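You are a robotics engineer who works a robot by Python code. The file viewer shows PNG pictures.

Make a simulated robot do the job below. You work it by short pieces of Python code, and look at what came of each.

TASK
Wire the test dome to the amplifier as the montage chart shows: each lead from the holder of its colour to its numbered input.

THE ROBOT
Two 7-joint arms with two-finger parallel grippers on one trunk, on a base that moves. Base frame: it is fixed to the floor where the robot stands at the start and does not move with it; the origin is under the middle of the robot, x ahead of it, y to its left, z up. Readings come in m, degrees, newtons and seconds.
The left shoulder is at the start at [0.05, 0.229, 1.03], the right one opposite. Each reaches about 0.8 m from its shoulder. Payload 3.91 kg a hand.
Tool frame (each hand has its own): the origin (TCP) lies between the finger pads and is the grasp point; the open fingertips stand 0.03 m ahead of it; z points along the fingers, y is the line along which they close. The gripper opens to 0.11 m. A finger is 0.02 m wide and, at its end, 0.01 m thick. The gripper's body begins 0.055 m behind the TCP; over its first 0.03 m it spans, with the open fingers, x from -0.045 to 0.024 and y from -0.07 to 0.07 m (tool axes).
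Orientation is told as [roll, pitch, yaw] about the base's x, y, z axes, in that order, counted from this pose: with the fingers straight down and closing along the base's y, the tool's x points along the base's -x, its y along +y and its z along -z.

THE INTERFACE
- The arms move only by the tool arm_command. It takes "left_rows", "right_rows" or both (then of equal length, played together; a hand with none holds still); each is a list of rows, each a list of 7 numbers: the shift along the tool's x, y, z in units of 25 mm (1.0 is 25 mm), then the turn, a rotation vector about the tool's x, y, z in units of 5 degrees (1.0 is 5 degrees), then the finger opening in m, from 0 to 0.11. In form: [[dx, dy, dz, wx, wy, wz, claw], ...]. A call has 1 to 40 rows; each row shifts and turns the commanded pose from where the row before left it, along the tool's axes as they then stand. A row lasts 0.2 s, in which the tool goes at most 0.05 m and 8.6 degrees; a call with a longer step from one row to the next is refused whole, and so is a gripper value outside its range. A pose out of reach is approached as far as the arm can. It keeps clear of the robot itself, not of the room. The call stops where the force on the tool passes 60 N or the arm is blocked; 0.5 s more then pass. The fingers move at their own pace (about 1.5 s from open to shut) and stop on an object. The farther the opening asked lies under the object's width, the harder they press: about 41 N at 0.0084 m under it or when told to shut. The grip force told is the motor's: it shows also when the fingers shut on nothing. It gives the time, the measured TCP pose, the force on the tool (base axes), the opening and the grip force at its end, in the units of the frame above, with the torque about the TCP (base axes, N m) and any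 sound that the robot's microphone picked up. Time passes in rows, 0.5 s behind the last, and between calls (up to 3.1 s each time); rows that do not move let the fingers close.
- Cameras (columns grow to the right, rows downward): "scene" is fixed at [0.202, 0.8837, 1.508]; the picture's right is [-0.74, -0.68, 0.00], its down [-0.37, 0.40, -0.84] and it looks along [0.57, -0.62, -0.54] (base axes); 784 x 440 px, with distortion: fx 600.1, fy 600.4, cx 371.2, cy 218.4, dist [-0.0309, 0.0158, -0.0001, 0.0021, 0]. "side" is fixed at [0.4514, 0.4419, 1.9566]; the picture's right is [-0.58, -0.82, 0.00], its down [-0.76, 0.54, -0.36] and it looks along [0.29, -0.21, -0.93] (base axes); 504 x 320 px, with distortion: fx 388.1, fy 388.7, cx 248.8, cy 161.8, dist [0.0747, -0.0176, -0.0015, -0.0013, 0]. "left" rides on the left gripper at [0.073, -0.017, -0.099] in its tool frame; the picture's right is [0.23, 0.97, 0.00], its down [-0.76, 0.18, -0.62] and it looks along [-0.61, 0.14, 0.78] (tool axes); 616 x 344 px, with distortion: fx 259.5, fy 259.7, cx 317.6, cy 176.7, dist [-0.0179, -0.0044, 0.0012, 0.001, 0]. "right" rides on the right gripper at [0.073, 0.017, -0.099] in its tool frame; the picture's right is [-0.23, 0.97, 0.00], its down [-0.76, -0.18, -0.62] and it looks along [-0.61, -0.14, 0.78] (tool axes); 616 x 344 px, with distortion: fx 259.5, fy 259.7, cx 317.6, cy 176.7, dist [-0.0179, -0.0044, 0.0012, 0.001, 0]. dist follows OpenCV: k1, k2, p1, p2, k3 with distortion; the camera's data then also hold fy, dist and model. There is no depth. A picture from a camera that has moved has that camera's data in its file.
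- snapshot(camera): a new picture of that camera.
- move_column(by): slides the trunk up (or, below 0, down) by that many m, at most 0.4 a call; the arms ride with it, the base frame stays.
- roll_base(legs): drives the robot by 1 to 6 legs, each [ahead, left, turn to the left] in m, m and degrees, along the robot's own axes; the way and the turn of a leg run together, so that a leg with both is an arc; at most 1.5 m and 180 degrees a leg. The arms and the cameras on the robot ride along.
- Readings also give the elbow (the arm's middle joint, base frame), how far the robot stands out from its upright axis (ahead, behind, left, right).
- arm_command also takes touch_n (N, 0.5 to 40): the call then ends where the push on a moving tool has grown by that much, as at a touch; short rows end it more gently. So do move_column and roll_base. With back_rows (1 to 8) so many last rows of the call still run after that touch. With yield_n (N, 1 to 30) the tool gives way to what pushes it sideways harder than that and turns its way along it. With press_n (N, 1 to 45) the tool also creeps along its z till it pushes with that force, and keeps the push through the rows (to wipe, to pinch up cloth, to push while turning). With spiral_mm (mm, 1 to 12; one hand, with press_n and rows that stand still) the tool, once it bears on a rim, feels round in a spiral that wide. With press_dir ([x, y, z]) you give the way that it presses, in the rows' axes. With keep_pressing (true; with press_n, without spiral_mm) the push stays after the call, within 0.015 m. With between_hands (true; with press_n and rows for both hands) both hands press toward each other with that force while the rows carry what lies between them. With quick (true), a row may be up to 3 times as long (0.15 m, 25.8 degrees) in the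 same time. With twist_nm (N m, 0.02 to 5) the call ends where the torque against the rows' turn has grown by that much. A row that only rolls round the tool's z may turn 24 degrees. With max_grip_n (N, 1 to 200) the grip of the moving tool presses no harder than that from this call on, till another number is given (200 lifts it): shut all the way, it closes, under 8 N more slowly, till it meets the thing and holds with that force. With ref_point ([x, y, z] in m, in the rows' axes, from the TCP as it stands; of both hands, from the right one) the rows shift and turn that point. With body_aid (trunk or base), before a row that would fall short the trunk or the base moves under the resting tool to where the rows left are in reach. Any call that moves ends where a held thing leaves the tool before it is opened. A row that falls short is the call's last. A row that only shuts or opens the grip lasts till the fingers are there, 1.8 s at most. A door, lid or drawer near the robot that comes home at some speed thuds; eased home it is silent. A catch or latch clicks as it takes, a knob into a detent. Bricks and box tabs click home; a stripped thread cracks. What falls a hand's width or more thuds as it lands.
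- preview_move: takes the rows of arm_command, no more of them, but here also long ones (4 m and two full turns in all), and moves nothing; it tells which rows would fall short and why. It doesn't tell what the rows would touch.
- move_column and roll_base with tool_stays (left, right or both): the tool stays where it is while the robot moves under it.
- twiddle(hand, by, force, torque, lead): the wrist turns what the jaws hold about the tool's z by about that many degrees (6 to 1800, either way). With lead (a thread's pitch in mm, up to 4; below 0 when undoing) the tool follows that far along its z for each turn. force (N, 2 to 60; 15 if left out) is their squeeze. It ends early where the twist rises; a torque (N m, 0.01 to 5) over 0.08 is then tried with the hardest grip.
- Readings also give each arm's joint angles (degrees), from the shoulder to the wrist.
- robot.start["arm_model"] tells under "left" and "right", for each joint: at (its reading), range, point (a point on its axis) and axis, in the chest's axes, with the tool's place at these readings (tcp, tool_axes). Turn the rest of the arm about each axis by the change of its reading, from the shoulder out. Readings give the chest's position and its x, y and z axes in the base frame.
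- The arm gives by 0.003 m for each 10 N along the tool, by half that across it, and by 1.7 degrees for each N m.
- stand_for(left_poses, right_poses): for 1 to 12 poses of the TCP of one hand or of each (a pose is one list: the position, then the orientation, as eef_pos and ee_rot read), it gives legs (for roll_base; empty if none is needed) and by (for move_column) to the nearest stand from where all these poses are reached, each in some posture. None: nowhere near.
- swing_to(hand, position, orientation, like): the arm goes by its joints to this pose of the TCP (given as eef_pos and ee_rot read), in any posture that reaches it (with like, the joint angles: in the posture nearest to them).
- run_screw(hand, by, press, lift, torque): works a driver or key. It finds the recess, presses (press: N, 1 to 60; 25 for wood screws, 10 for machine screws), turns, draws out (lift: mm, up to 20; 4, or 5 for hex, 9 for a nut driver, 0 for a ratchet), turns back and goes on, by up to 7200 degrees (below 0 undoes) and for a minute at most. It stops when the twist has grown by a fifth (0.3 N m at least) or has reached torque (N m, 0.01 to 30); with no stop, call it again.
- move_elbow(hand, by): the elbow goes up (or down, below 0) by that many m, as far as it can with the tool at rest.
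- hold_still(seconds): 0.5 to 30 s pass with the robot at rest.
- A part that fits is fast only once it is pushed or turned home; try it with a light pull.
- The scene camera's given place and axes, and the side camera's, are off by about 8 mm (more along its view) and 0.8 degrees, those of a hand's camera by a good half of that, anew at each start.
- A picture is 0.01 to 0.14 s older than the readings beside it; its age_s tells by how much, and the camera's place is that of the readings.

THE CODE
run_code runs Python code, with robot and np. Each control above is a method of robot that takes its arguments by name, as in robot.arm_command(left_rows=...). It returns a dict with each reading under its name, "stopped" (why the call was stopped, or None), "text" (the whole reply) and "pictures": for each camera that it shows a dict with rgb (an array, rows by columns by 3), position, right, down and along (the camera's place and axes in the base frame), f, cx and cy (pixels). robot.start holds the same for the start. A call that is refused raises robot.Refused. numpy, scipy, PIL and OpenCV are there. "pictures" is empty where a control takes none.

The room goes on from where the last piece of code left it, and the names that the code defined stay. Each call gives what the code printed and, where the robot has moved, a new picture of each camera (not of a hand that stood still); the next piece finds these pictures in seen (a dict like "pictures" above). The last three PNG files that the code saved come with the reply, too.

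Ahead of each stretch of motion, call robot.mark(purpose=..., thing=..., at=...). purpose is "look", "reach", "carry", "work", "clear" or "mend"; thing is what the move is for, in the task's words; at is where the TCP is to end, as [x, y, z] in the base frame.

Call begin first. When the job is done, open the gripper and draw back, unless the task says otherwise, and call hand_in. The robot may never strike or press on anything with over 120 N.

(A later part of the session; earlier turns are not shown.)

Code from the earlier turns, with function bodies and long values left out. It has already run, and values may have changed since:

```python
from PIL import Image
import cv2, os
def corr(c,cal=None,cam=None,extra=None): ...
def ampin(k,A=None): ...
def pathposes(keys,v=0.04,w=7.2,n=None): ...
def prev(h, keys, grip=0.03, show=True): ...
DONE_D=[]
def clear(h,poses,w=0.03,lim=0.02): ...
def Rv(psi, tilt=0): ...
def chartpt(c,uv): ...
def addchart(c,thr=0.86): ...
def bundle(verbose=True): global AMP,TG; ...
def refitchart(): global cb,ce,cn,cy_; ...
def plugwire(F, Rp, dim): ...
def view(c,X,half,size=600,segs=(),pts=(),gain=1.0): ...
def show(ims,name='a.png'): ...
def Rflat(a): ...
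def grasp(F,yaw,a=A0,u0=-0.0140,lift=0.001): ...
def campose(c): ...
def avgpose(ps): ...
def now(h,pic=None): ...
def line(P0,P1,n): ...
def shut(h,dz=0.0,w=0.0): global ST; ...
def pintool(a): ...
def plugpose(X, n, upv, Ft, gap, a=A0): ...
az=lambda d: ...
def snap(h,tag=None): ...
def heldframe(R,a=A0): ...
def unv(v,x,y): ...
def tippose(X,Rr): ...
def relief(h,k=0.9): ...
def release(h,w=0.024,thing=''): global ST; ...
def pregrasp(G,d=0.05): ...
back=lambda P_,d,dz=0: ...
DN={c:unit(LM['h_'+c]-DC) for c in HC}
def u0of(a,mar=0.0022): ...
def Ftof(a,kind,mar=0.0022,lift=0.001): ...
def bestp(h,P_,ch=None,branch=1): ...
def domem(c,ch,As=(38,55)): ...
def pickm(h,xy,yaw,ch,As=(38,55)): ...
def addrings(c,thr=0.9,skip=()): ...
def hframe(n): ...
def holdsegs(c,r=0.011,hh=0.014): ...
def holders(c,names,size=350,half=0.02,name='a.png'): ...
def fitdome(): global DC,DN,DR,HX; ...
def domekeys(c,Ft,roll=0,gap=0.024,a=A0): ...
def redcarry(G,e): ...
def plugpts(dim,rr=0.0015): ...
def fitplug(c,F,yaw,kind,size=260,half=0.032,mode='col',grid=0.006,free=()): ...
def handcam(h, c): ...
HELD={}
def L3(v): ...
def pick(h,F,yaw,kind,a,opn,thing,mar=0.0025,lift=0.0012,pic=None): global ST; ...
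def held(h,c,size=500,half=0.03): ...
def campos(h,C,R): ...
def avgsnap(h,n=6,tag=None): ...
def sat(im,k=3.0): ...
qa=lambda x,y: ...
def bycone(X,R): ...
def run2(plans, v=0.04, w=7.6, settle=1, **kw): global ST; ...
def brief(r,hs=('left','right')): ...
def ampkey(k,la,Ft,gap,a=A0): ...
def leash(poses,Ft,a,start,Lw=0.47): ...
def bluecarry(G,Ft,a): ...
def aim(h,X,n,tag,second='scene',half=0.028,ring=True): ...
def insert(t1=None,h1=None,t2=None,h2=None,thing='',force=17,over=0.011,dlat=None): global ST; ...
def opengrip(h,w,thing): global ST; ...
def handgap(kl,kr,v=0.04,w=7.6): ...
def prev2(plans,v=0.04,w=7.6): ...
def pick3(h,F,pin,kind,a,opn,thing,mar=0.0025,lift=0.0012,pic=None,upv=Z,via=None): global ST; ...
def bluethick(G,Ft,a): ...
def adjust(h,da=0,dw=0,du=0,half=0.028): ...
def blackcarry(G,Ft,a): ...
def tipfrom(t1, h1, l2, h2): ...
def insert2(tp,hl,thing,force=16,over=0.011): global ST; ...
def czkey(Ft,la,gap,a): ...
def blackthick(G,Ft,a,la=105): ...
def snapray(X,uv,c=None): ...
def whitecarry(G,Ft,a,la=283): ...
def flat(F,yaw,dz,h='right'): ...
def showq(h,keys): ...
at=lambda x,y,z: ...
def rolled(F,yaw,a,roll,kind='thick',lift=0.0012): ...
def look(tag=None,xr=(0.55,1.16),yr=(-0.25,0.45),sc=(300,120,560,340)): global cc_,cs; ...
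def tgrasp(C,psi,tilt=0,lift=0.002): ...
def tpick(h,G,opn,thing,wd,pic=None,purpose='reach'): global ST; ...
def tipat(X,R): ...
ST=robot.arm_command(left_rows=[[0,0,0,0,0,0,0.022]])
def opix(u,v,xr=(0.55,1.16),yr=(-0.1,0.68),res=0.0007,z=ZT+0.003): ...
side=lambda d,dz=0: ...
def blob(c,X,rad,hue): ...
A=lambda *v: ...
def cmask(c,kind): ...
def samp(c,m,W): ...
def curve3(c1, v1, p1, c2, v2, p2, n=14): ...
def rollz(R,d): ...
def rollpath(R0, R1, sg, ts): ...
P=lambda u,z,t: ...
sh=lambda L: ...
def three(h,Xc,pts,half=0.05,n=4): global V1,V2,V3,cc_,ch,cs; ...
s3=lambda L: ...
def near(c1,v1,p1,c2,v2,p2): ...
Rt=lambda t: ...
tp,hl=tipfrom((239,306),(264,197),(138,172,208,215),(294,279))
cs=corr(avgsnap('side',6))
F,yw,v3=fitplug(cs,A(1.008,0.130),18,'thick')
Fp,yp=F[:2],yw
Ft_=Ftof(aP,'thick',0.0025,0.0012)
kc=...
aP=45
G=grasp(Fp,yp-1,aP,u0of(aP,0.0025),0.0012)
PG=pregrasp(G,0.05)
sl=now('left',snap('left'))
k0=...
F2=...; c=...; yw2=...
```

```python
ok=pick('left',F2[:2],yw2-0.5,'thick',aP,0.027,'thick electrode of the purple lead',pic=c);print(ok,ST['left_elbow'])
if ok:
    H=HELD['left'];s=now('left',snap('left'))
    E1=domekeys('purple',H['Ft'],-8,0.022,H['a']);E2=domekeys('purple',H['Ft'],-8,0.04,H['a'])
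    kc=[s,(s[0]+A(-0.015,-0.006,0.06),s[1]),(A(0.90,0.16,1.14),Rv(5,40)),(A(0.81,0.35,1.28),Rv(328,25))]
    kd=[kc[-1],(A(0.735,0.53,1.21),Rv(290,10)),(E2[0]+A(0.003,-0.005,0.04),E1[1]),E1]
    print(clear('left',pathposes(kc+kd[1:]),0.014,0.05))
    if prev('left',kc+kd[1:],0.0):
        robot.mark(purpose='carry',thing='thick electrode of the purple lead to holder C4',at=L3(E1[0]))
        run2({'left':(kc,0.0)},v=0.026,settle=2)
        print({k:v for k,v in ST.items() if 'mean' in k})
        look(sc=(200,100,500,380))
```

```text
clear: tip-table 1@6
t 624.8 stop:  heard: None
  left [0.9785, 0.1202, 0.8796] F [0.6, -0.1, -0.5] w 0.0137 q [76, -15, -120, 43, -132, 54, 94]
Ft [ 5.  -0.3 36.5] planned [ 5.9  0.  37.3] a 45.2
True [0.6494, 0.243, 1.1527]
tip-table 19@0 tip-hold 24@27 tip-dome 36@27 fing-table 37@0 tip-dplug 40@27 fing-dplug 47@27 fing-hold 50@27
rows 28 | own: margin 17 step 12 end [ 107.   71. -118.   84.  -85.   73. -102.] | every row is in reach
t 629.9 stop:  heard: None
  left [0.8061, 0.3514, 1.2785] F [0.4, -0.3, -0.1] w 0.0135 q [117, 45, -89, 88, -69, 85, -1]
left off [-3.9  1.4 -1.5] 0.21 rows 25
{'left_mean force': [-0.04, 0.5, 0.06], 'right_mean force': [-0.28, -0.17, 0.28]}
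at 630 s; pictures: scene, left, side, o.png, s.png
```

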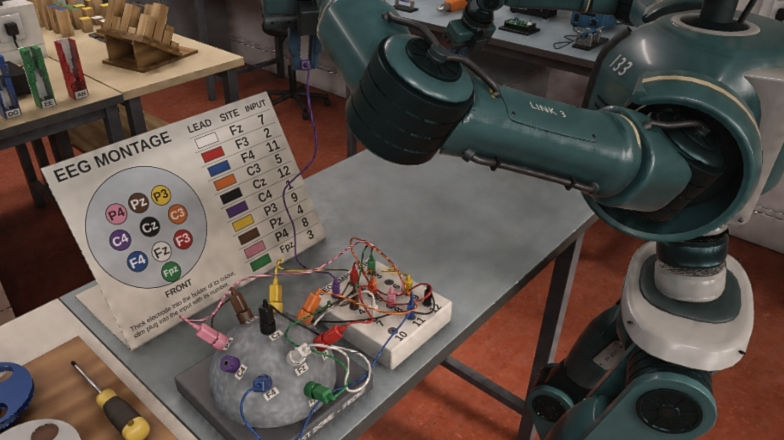

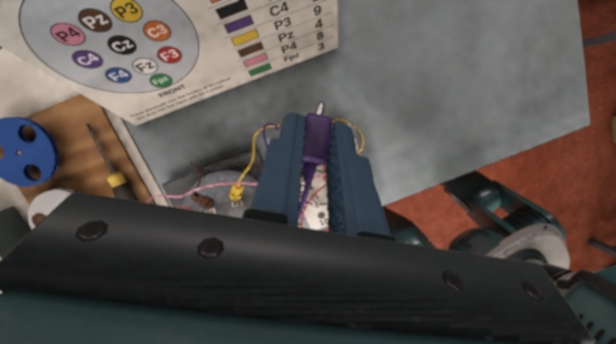

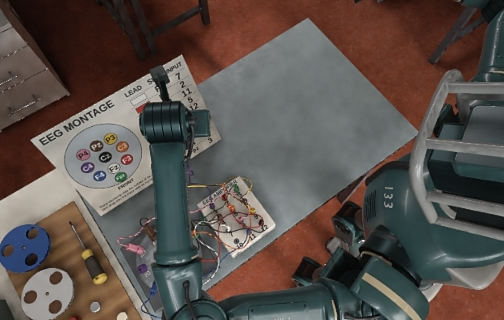

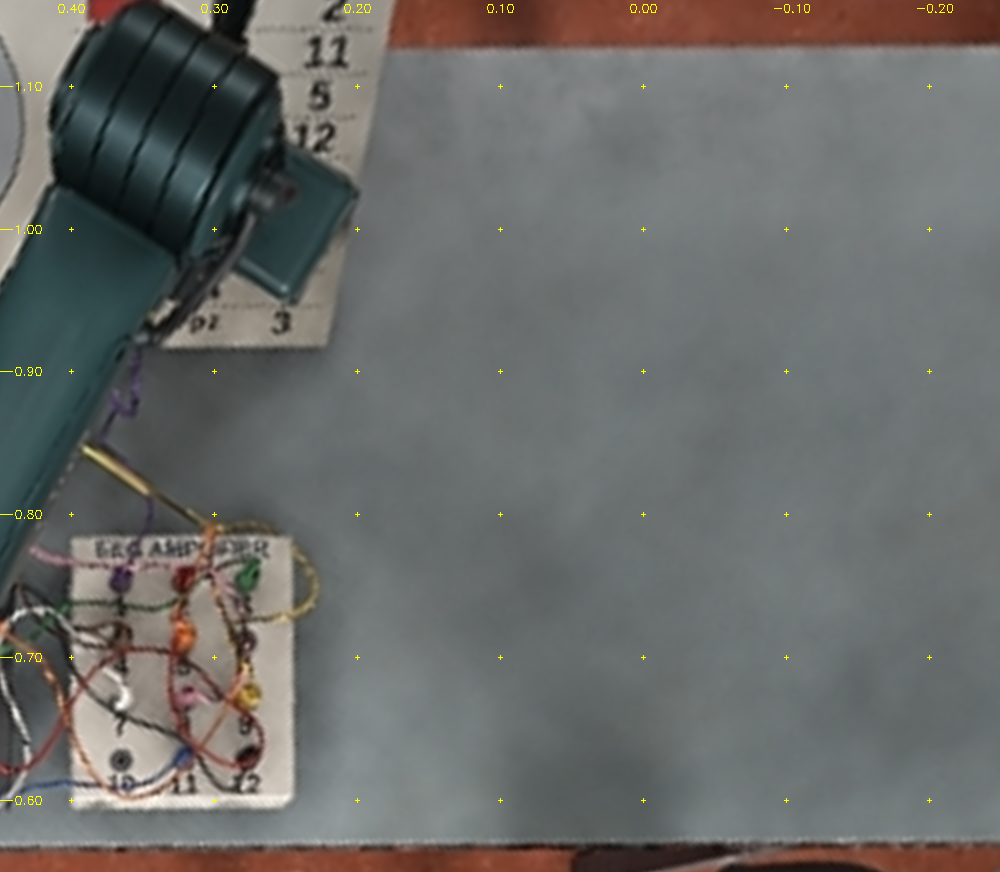

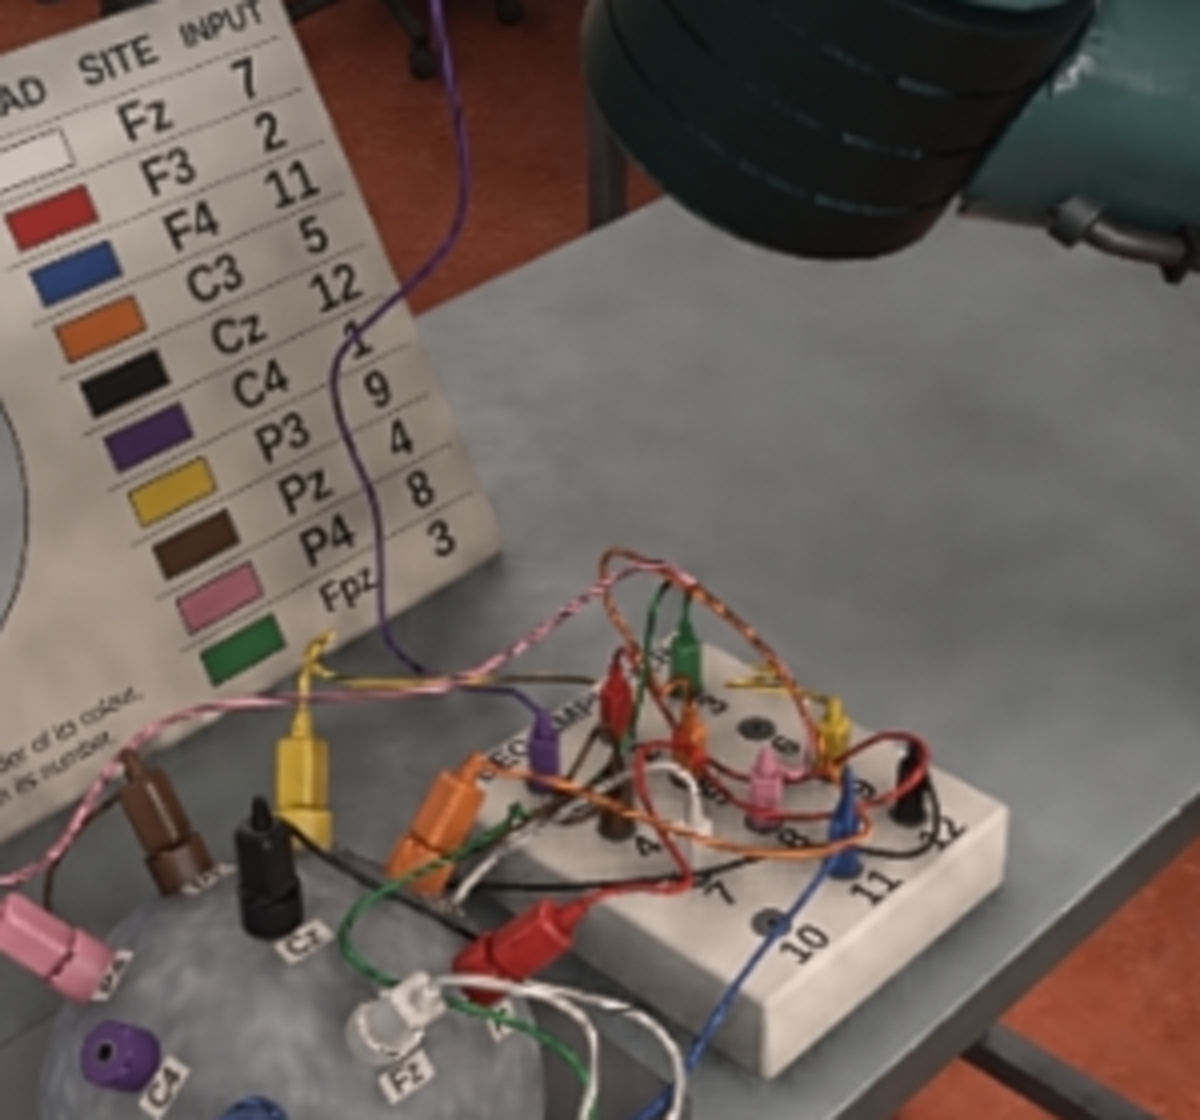

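```python
s=now('left',snap('left'))
kd=[s,(A(0.75,0.53,1.21),Rv(292,10)),(E2[0]+A(0.008,0.0,0.04),E1[1]),E1]
if prev('left',kd,0.0):
    run2({'left':(kd,0.0)},v=0.021,settle=3)
    print({k_:v for k_,v in ST.items() if 'mean' in k_})
    seen['left']=avgsnap('left',4);aim('left',HX['purple'],DN['purple'],'pC',second='scene',ring=False)
    look(sc=(170,180,470,440))
```

```text
rows 14 | own: margin 20 step 11 end [ 107.   71. -118.   84.  -85.   73. -102.] | every row is in reach
t 635.4 stop:  heard: None
  left [0.691, 0.6249, 1.0122] F [0.3, -0.1, -0.6] w 0.0135 q [94, 72, -100, 84, -90, 77, -101]
left off [-0.5 -2.6  0.3] 0.43 rows 27
{'left_mean force': [-0.27, 0.07, -0.17], 'right_mean force': [-0.01, -0.28, 0.11]}
tip-hole [0.3 5.1 9.2] along 10.3 tilt 0.4
at 635 s; pictures: scene, left, side, a.png, o.png, s.png
```

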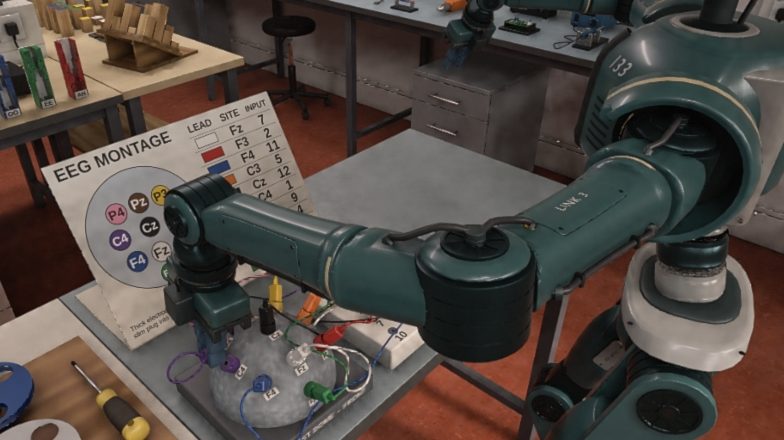

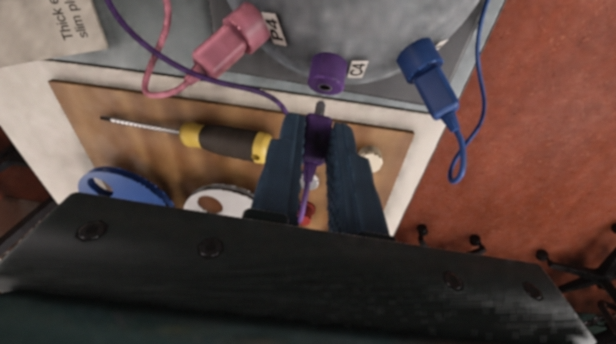

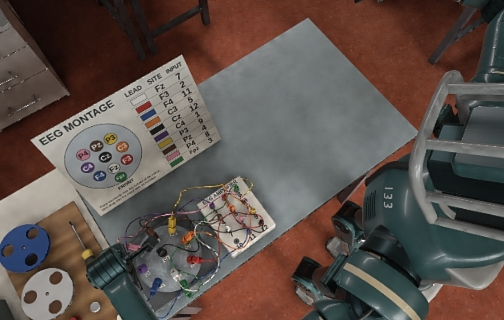

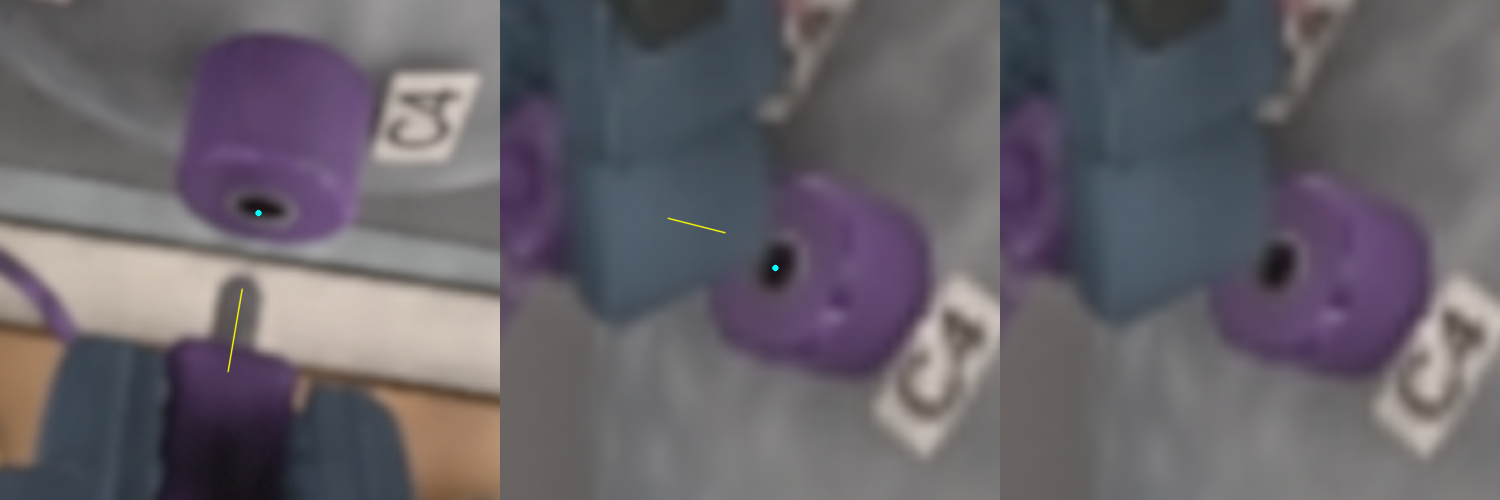

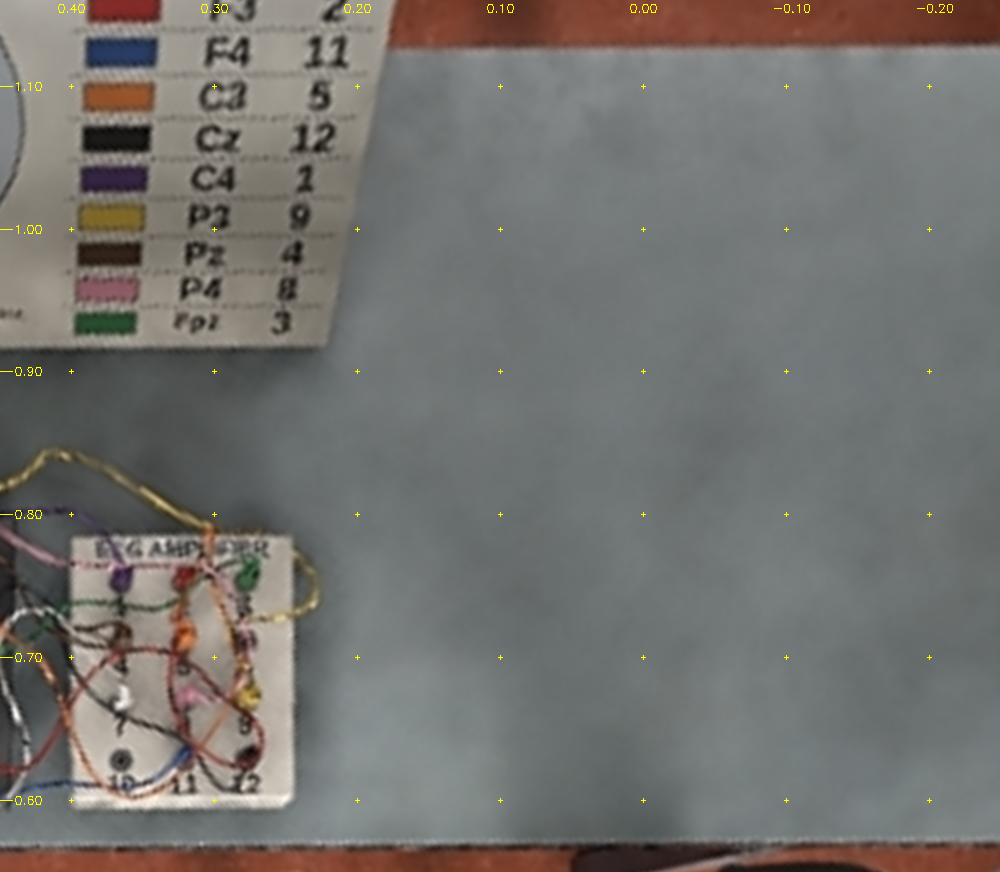

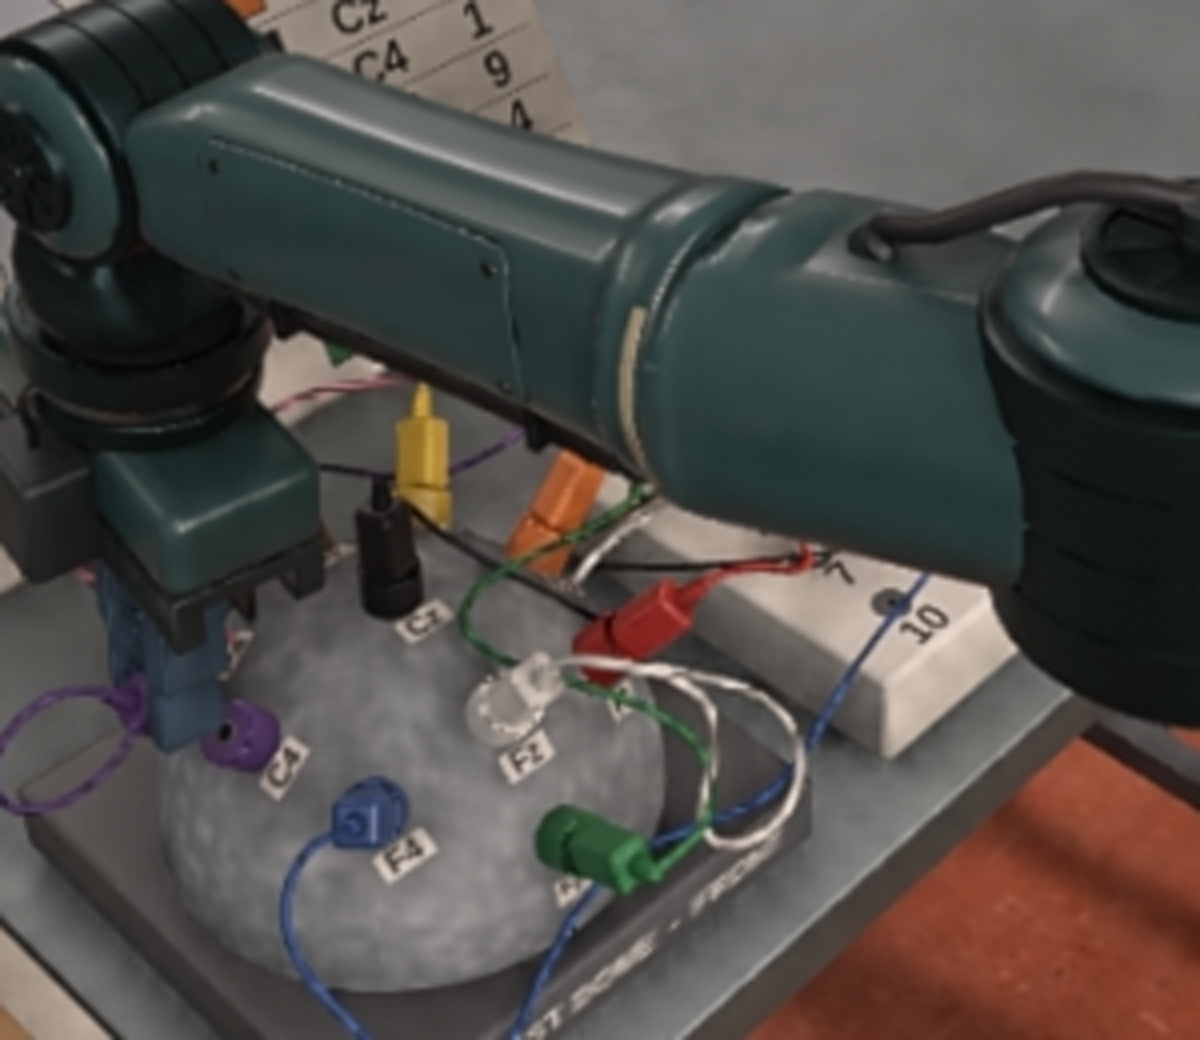

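```python
print(insert((241,285),(261,207),thing='thick electrode of the purple lead into holder C4',force=16))
```

```text
tip vs model [ 0.1 -0.3 -0.1] hole vs map [-0.2 -0.6 -0.2]
shift [-0.6  1.7 -1.5] gap 10.6
t 638.9 stop: stopped in row 15 (left hand): the force on the tool changed by as much as was asked; the  heard: snap
  left [0.6914, 0.6136, 0.9972] F [-2.7, -0.2, 2.9] w 0.0135 q [92, 72, -100, 86, -91, 75, -98]
depth 7.5 side [ 0.6  0.4 -0.3]
snap
at 639 s; pictures: scene, left, side, a.png
```

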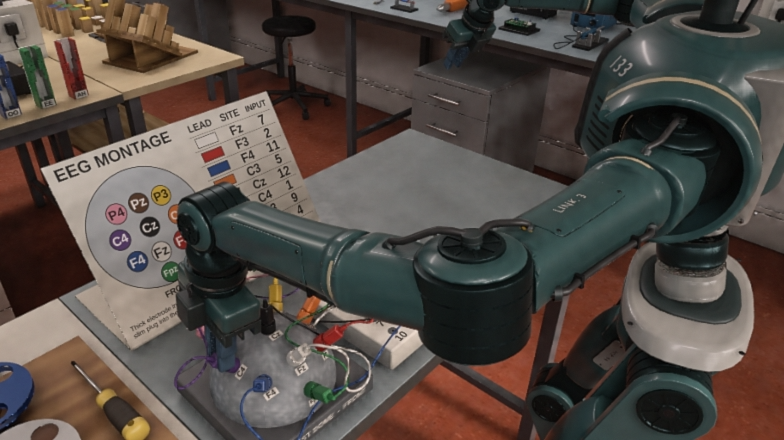

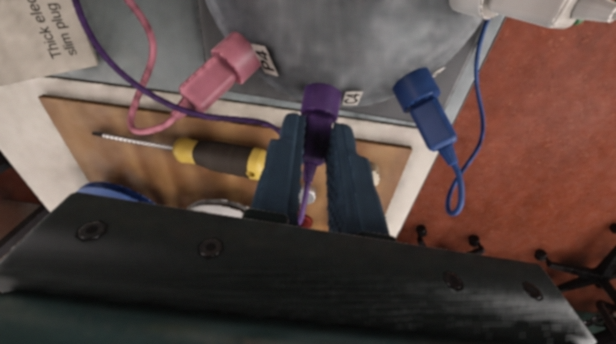

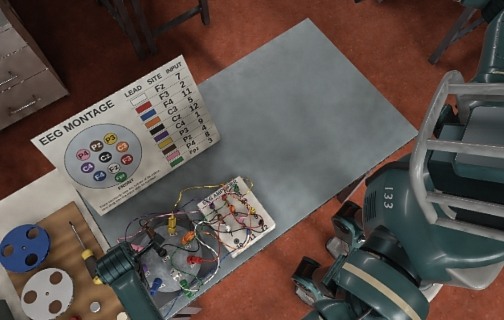

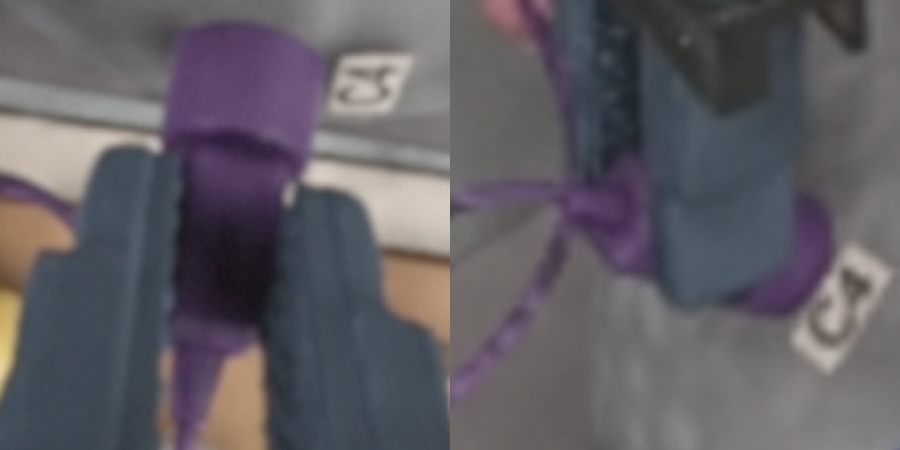

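```python
c=avgsnap('left',10);ch=handcam('left',c);p,R=now('left',c);Fw=p+R@HELD['left']['Ft']
print('front face above holder (mm)',(Fw-HX['purple'])@DN['purple']*1e3)
show([view(ch,HX['purple'],0.02,700,gain=2.2),view(corr(avgsnap('side',8)),HX['purple'],0.05,700,gain=1.4)])
```

```text
front face above holder (mm) 1.9606113797037334
at 639 s; pictures: a.png
```

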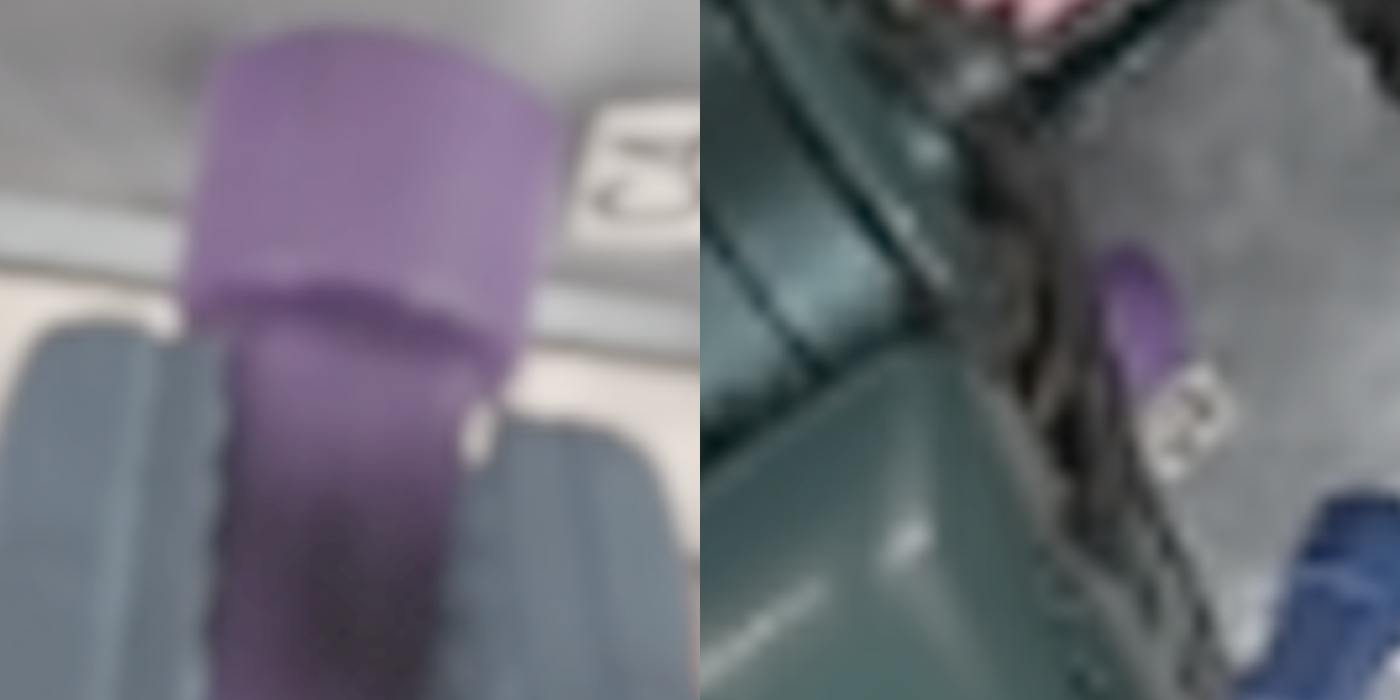

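```python
DONE_D.append('purple')
opengrip('left',0.024,'thick electrode of the purple lead')
sl=now('left',snap('left'))
k0=[sl,back(sl,0.055,0.005),(A(0.73,0.55,1.16),Rv(275,8)),(A(0.80,0.36,1.27),Rv(300,10))]
print(clear('left',pathposes(k0[1:]),0.05,0.05))
if prev('left',k0,0.03):
    robot.mark(purpose='clear',thing='the wired dome and amplifier',at=L3(k0[-1][0]))
    run2({'left':(k0[:2],0.024)},v=0.018,settle=0)
    run2({'left':(k0[1:],((0,1),(0.024,0.07))),'right':([now('right',snap('right'))]*2,0.07)},v=0.035,settle=2)
cs=corr(avgsnap('side',10));cc_=corr(avgsnap('scene',10))
Xd=A(0.69,0.54,0.95);Xa=A(0.685,0.325,0.91)
show([view(cc_,Xd,0.14,900,gain=1.25),view(cc_,Xa,0.12,900,gain=1.25)],'a.png')
show([view(cs,Xd,0.14,900,gain=1.25),view(cs,Xa,0.12,900,gain=1.25)],'o.png')
```

```text
t 639.6 stop:  heard: None
  left [0.6912, 0.6138, 0.9966] F [-0.7, 0.8, 0.3] w 0.0236 q [92, 72, -100, 86, -91, 75, -98]

rows 13 | own: margin 21 step 8 end [ 134.   34. -119.   76.  -49.   89.  -41.] | every row is in reach
t 641.1 stop:  heard: None
  left [0.6851, 0.6106, 1.0566] F [0.0, -0.1, -0.7] w 0.0236 q [97, 74, -96, 88, -90, 85, -98]
left off [-0.3 -0.6  0.7] 0.04 rows 6
t 644.2 stop:  heard: None
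  left [0.7992, 0.36, 1.2687] F [-0.6, 0.1, 0.6] w 0.0702 q [116, 37, -88, 75, -67, 103, -32]
  right [0.9979, -0.2904, 1.0789] F [0.1, 0.4, -0.3] w 0.0695 q [94, 74, -93, 95, 67, -73, -124]
left off [-0.8  0.  -1.3] 0.55 rows 15
right off [-0.7  0.   0.1] 0.1 rows 15
at 644 s; pictures: scene, right, left, side, a.png, o.png
```

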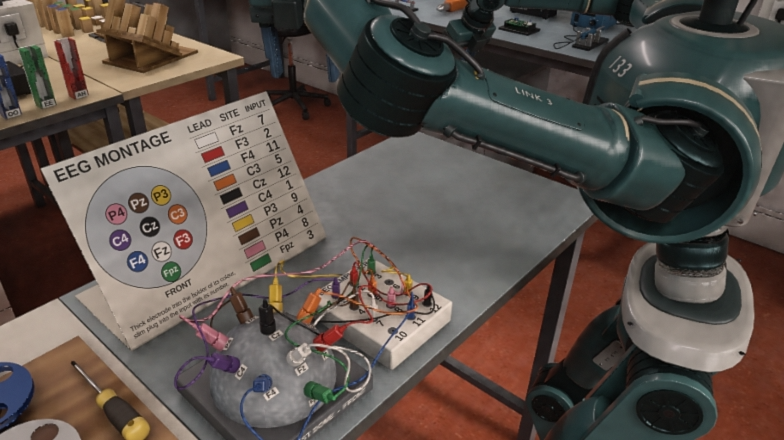

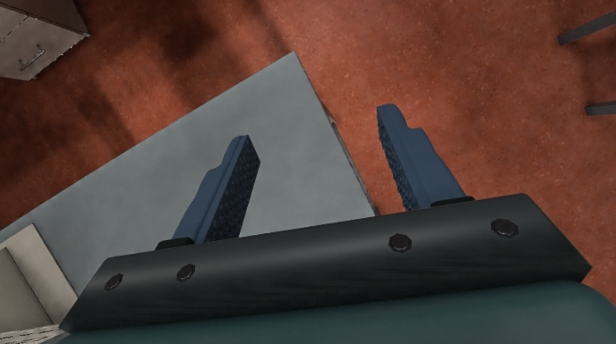

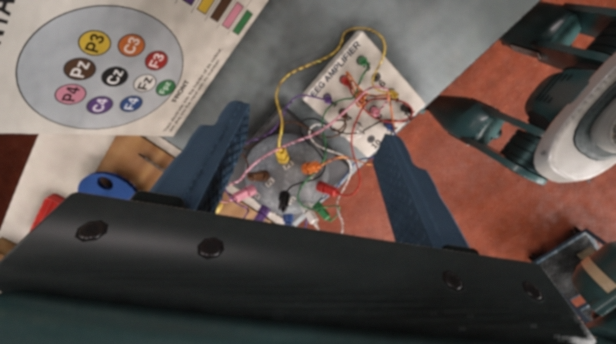

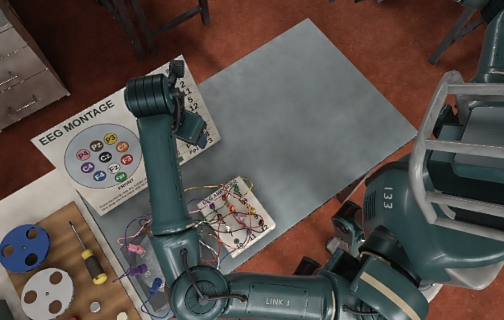

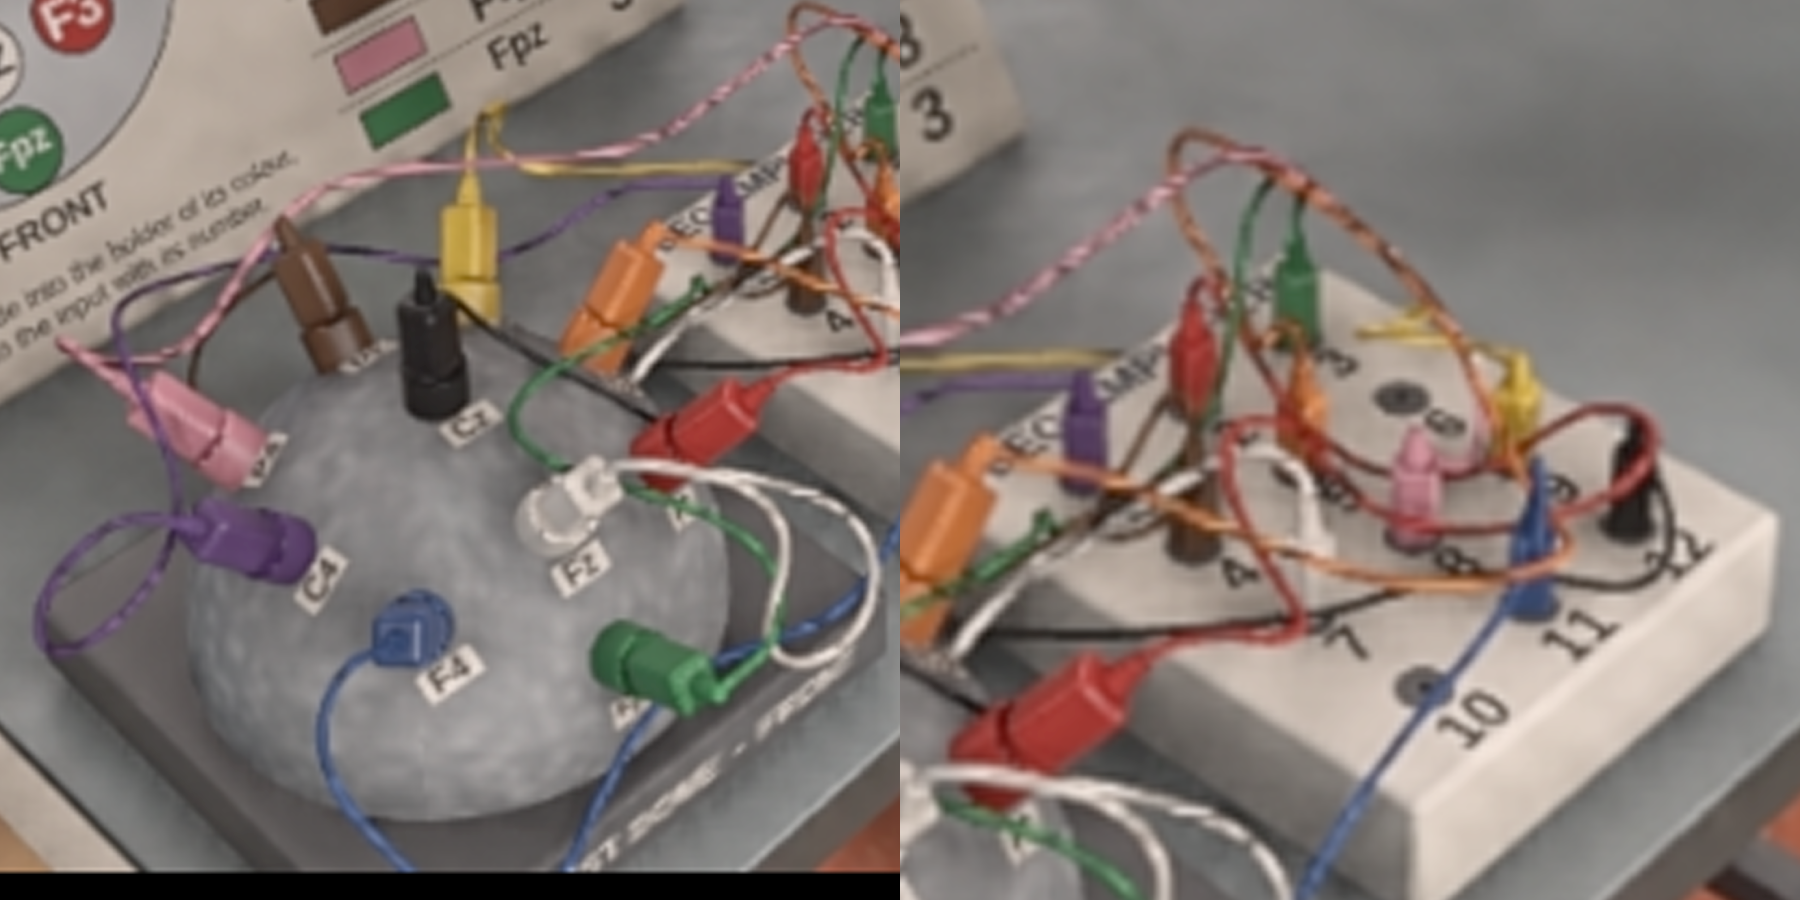

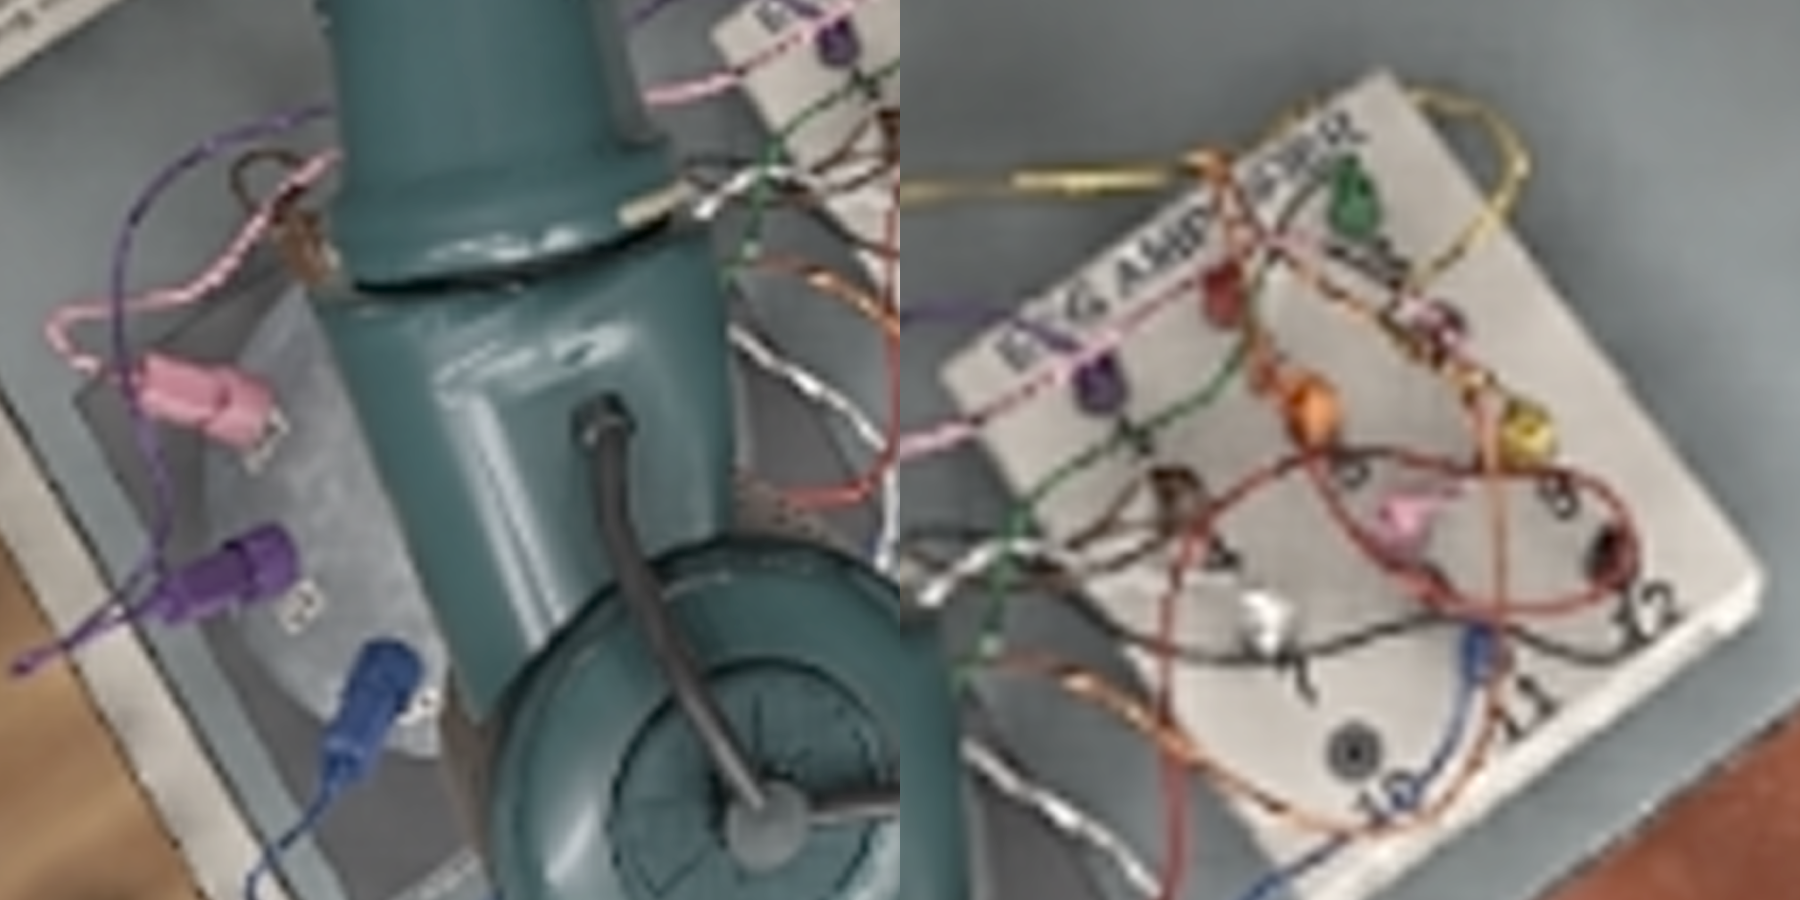

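```python
cc_=corr(avgsnap('scene',12))
chart=dict(white=7,red=2,blue=11,orange=5,black=12,purple=1,yellow=9,brown=4,pink=8,green=3)
row1=[];row2=[]
for col,k in chart.items():
    X=ampin(k);im=view(cc_,X+A(0,0,0.016),0.03,300,pts=[X,X+A(0,0,0.024),X+A(0,0,0.036)],gain=1.3)[0].copy();cv2.putText(im,'%s %d'%(col,k),(5,18),0,0.6,(255,255,0),2);row1.append(im)
    X=HX[col];n=DN[col];im=view(cc_,X+0.012*n,0.034,300,pts=[X,X+0.024*n,X+0.036*n],gain=1.3)[0].copy();cv2.putText(im,col,(5,18),0,0.6,(255,255,0),2);row2.append(im)
grid=lambda r:np.concatenate([np.concatenate(r[:5],1),np.concatenate(r[5:],1)],0)
Image.fromarray(grid(row1)).save('a.png');Image.fromarray(grid(row2)).save('o.png')
Image.fromarray(cv2.resize(cc_['rgb'][85:345,40:335],None,fx=3.5,fy=3.5,interpolation=cv2.INTER_CUBIC)).save('s.png')
```

```text
at 644 s; pictures: a.png, o.png, s.png
```

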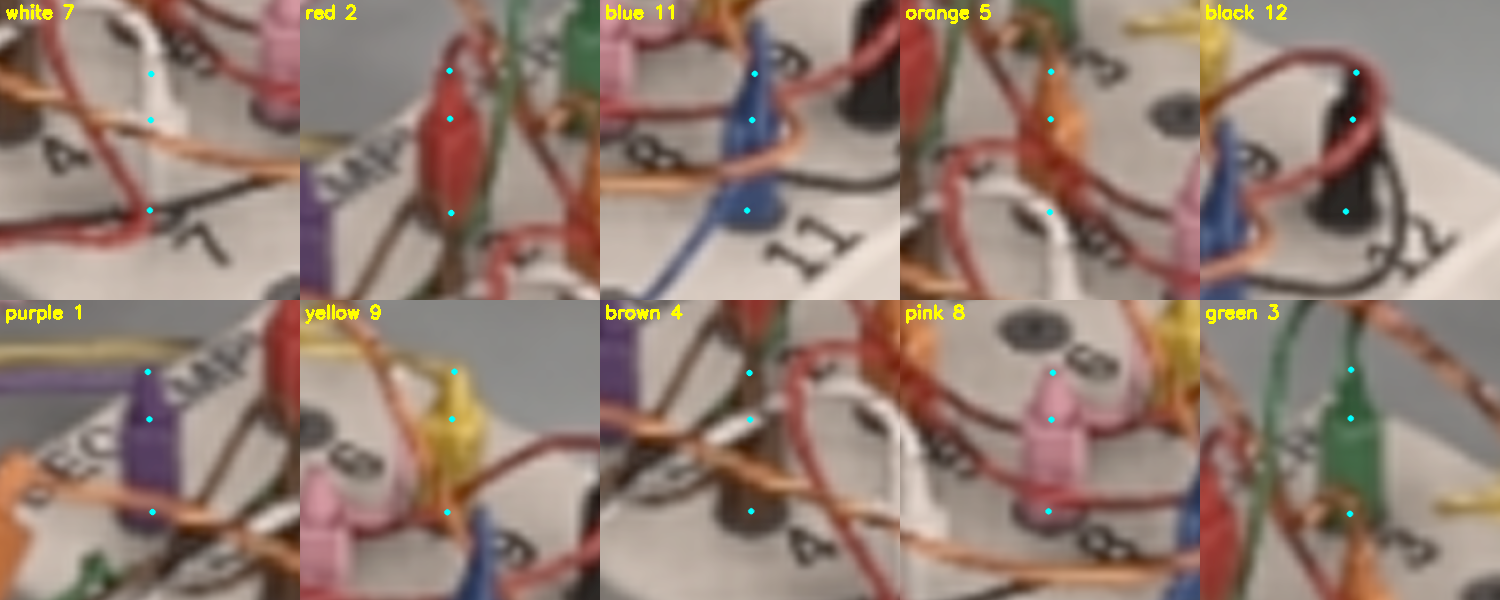

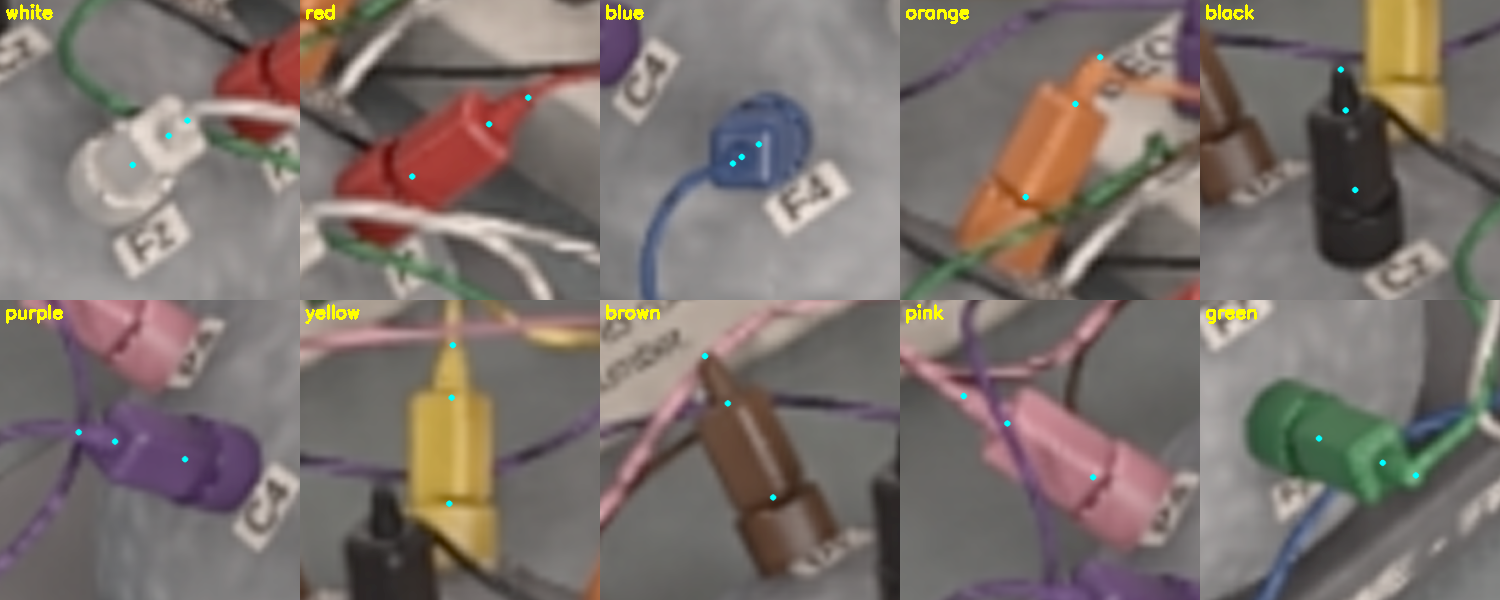

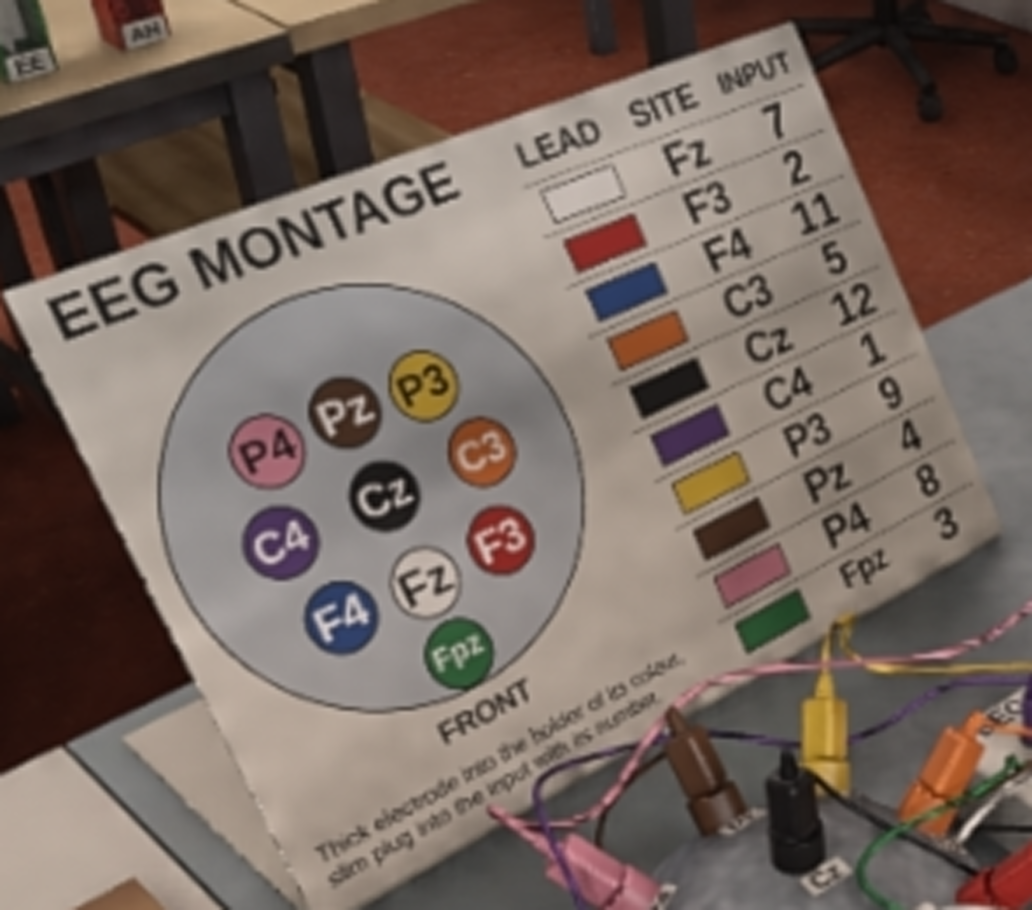

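Request:
hand_in()

```text
Handed in.
```

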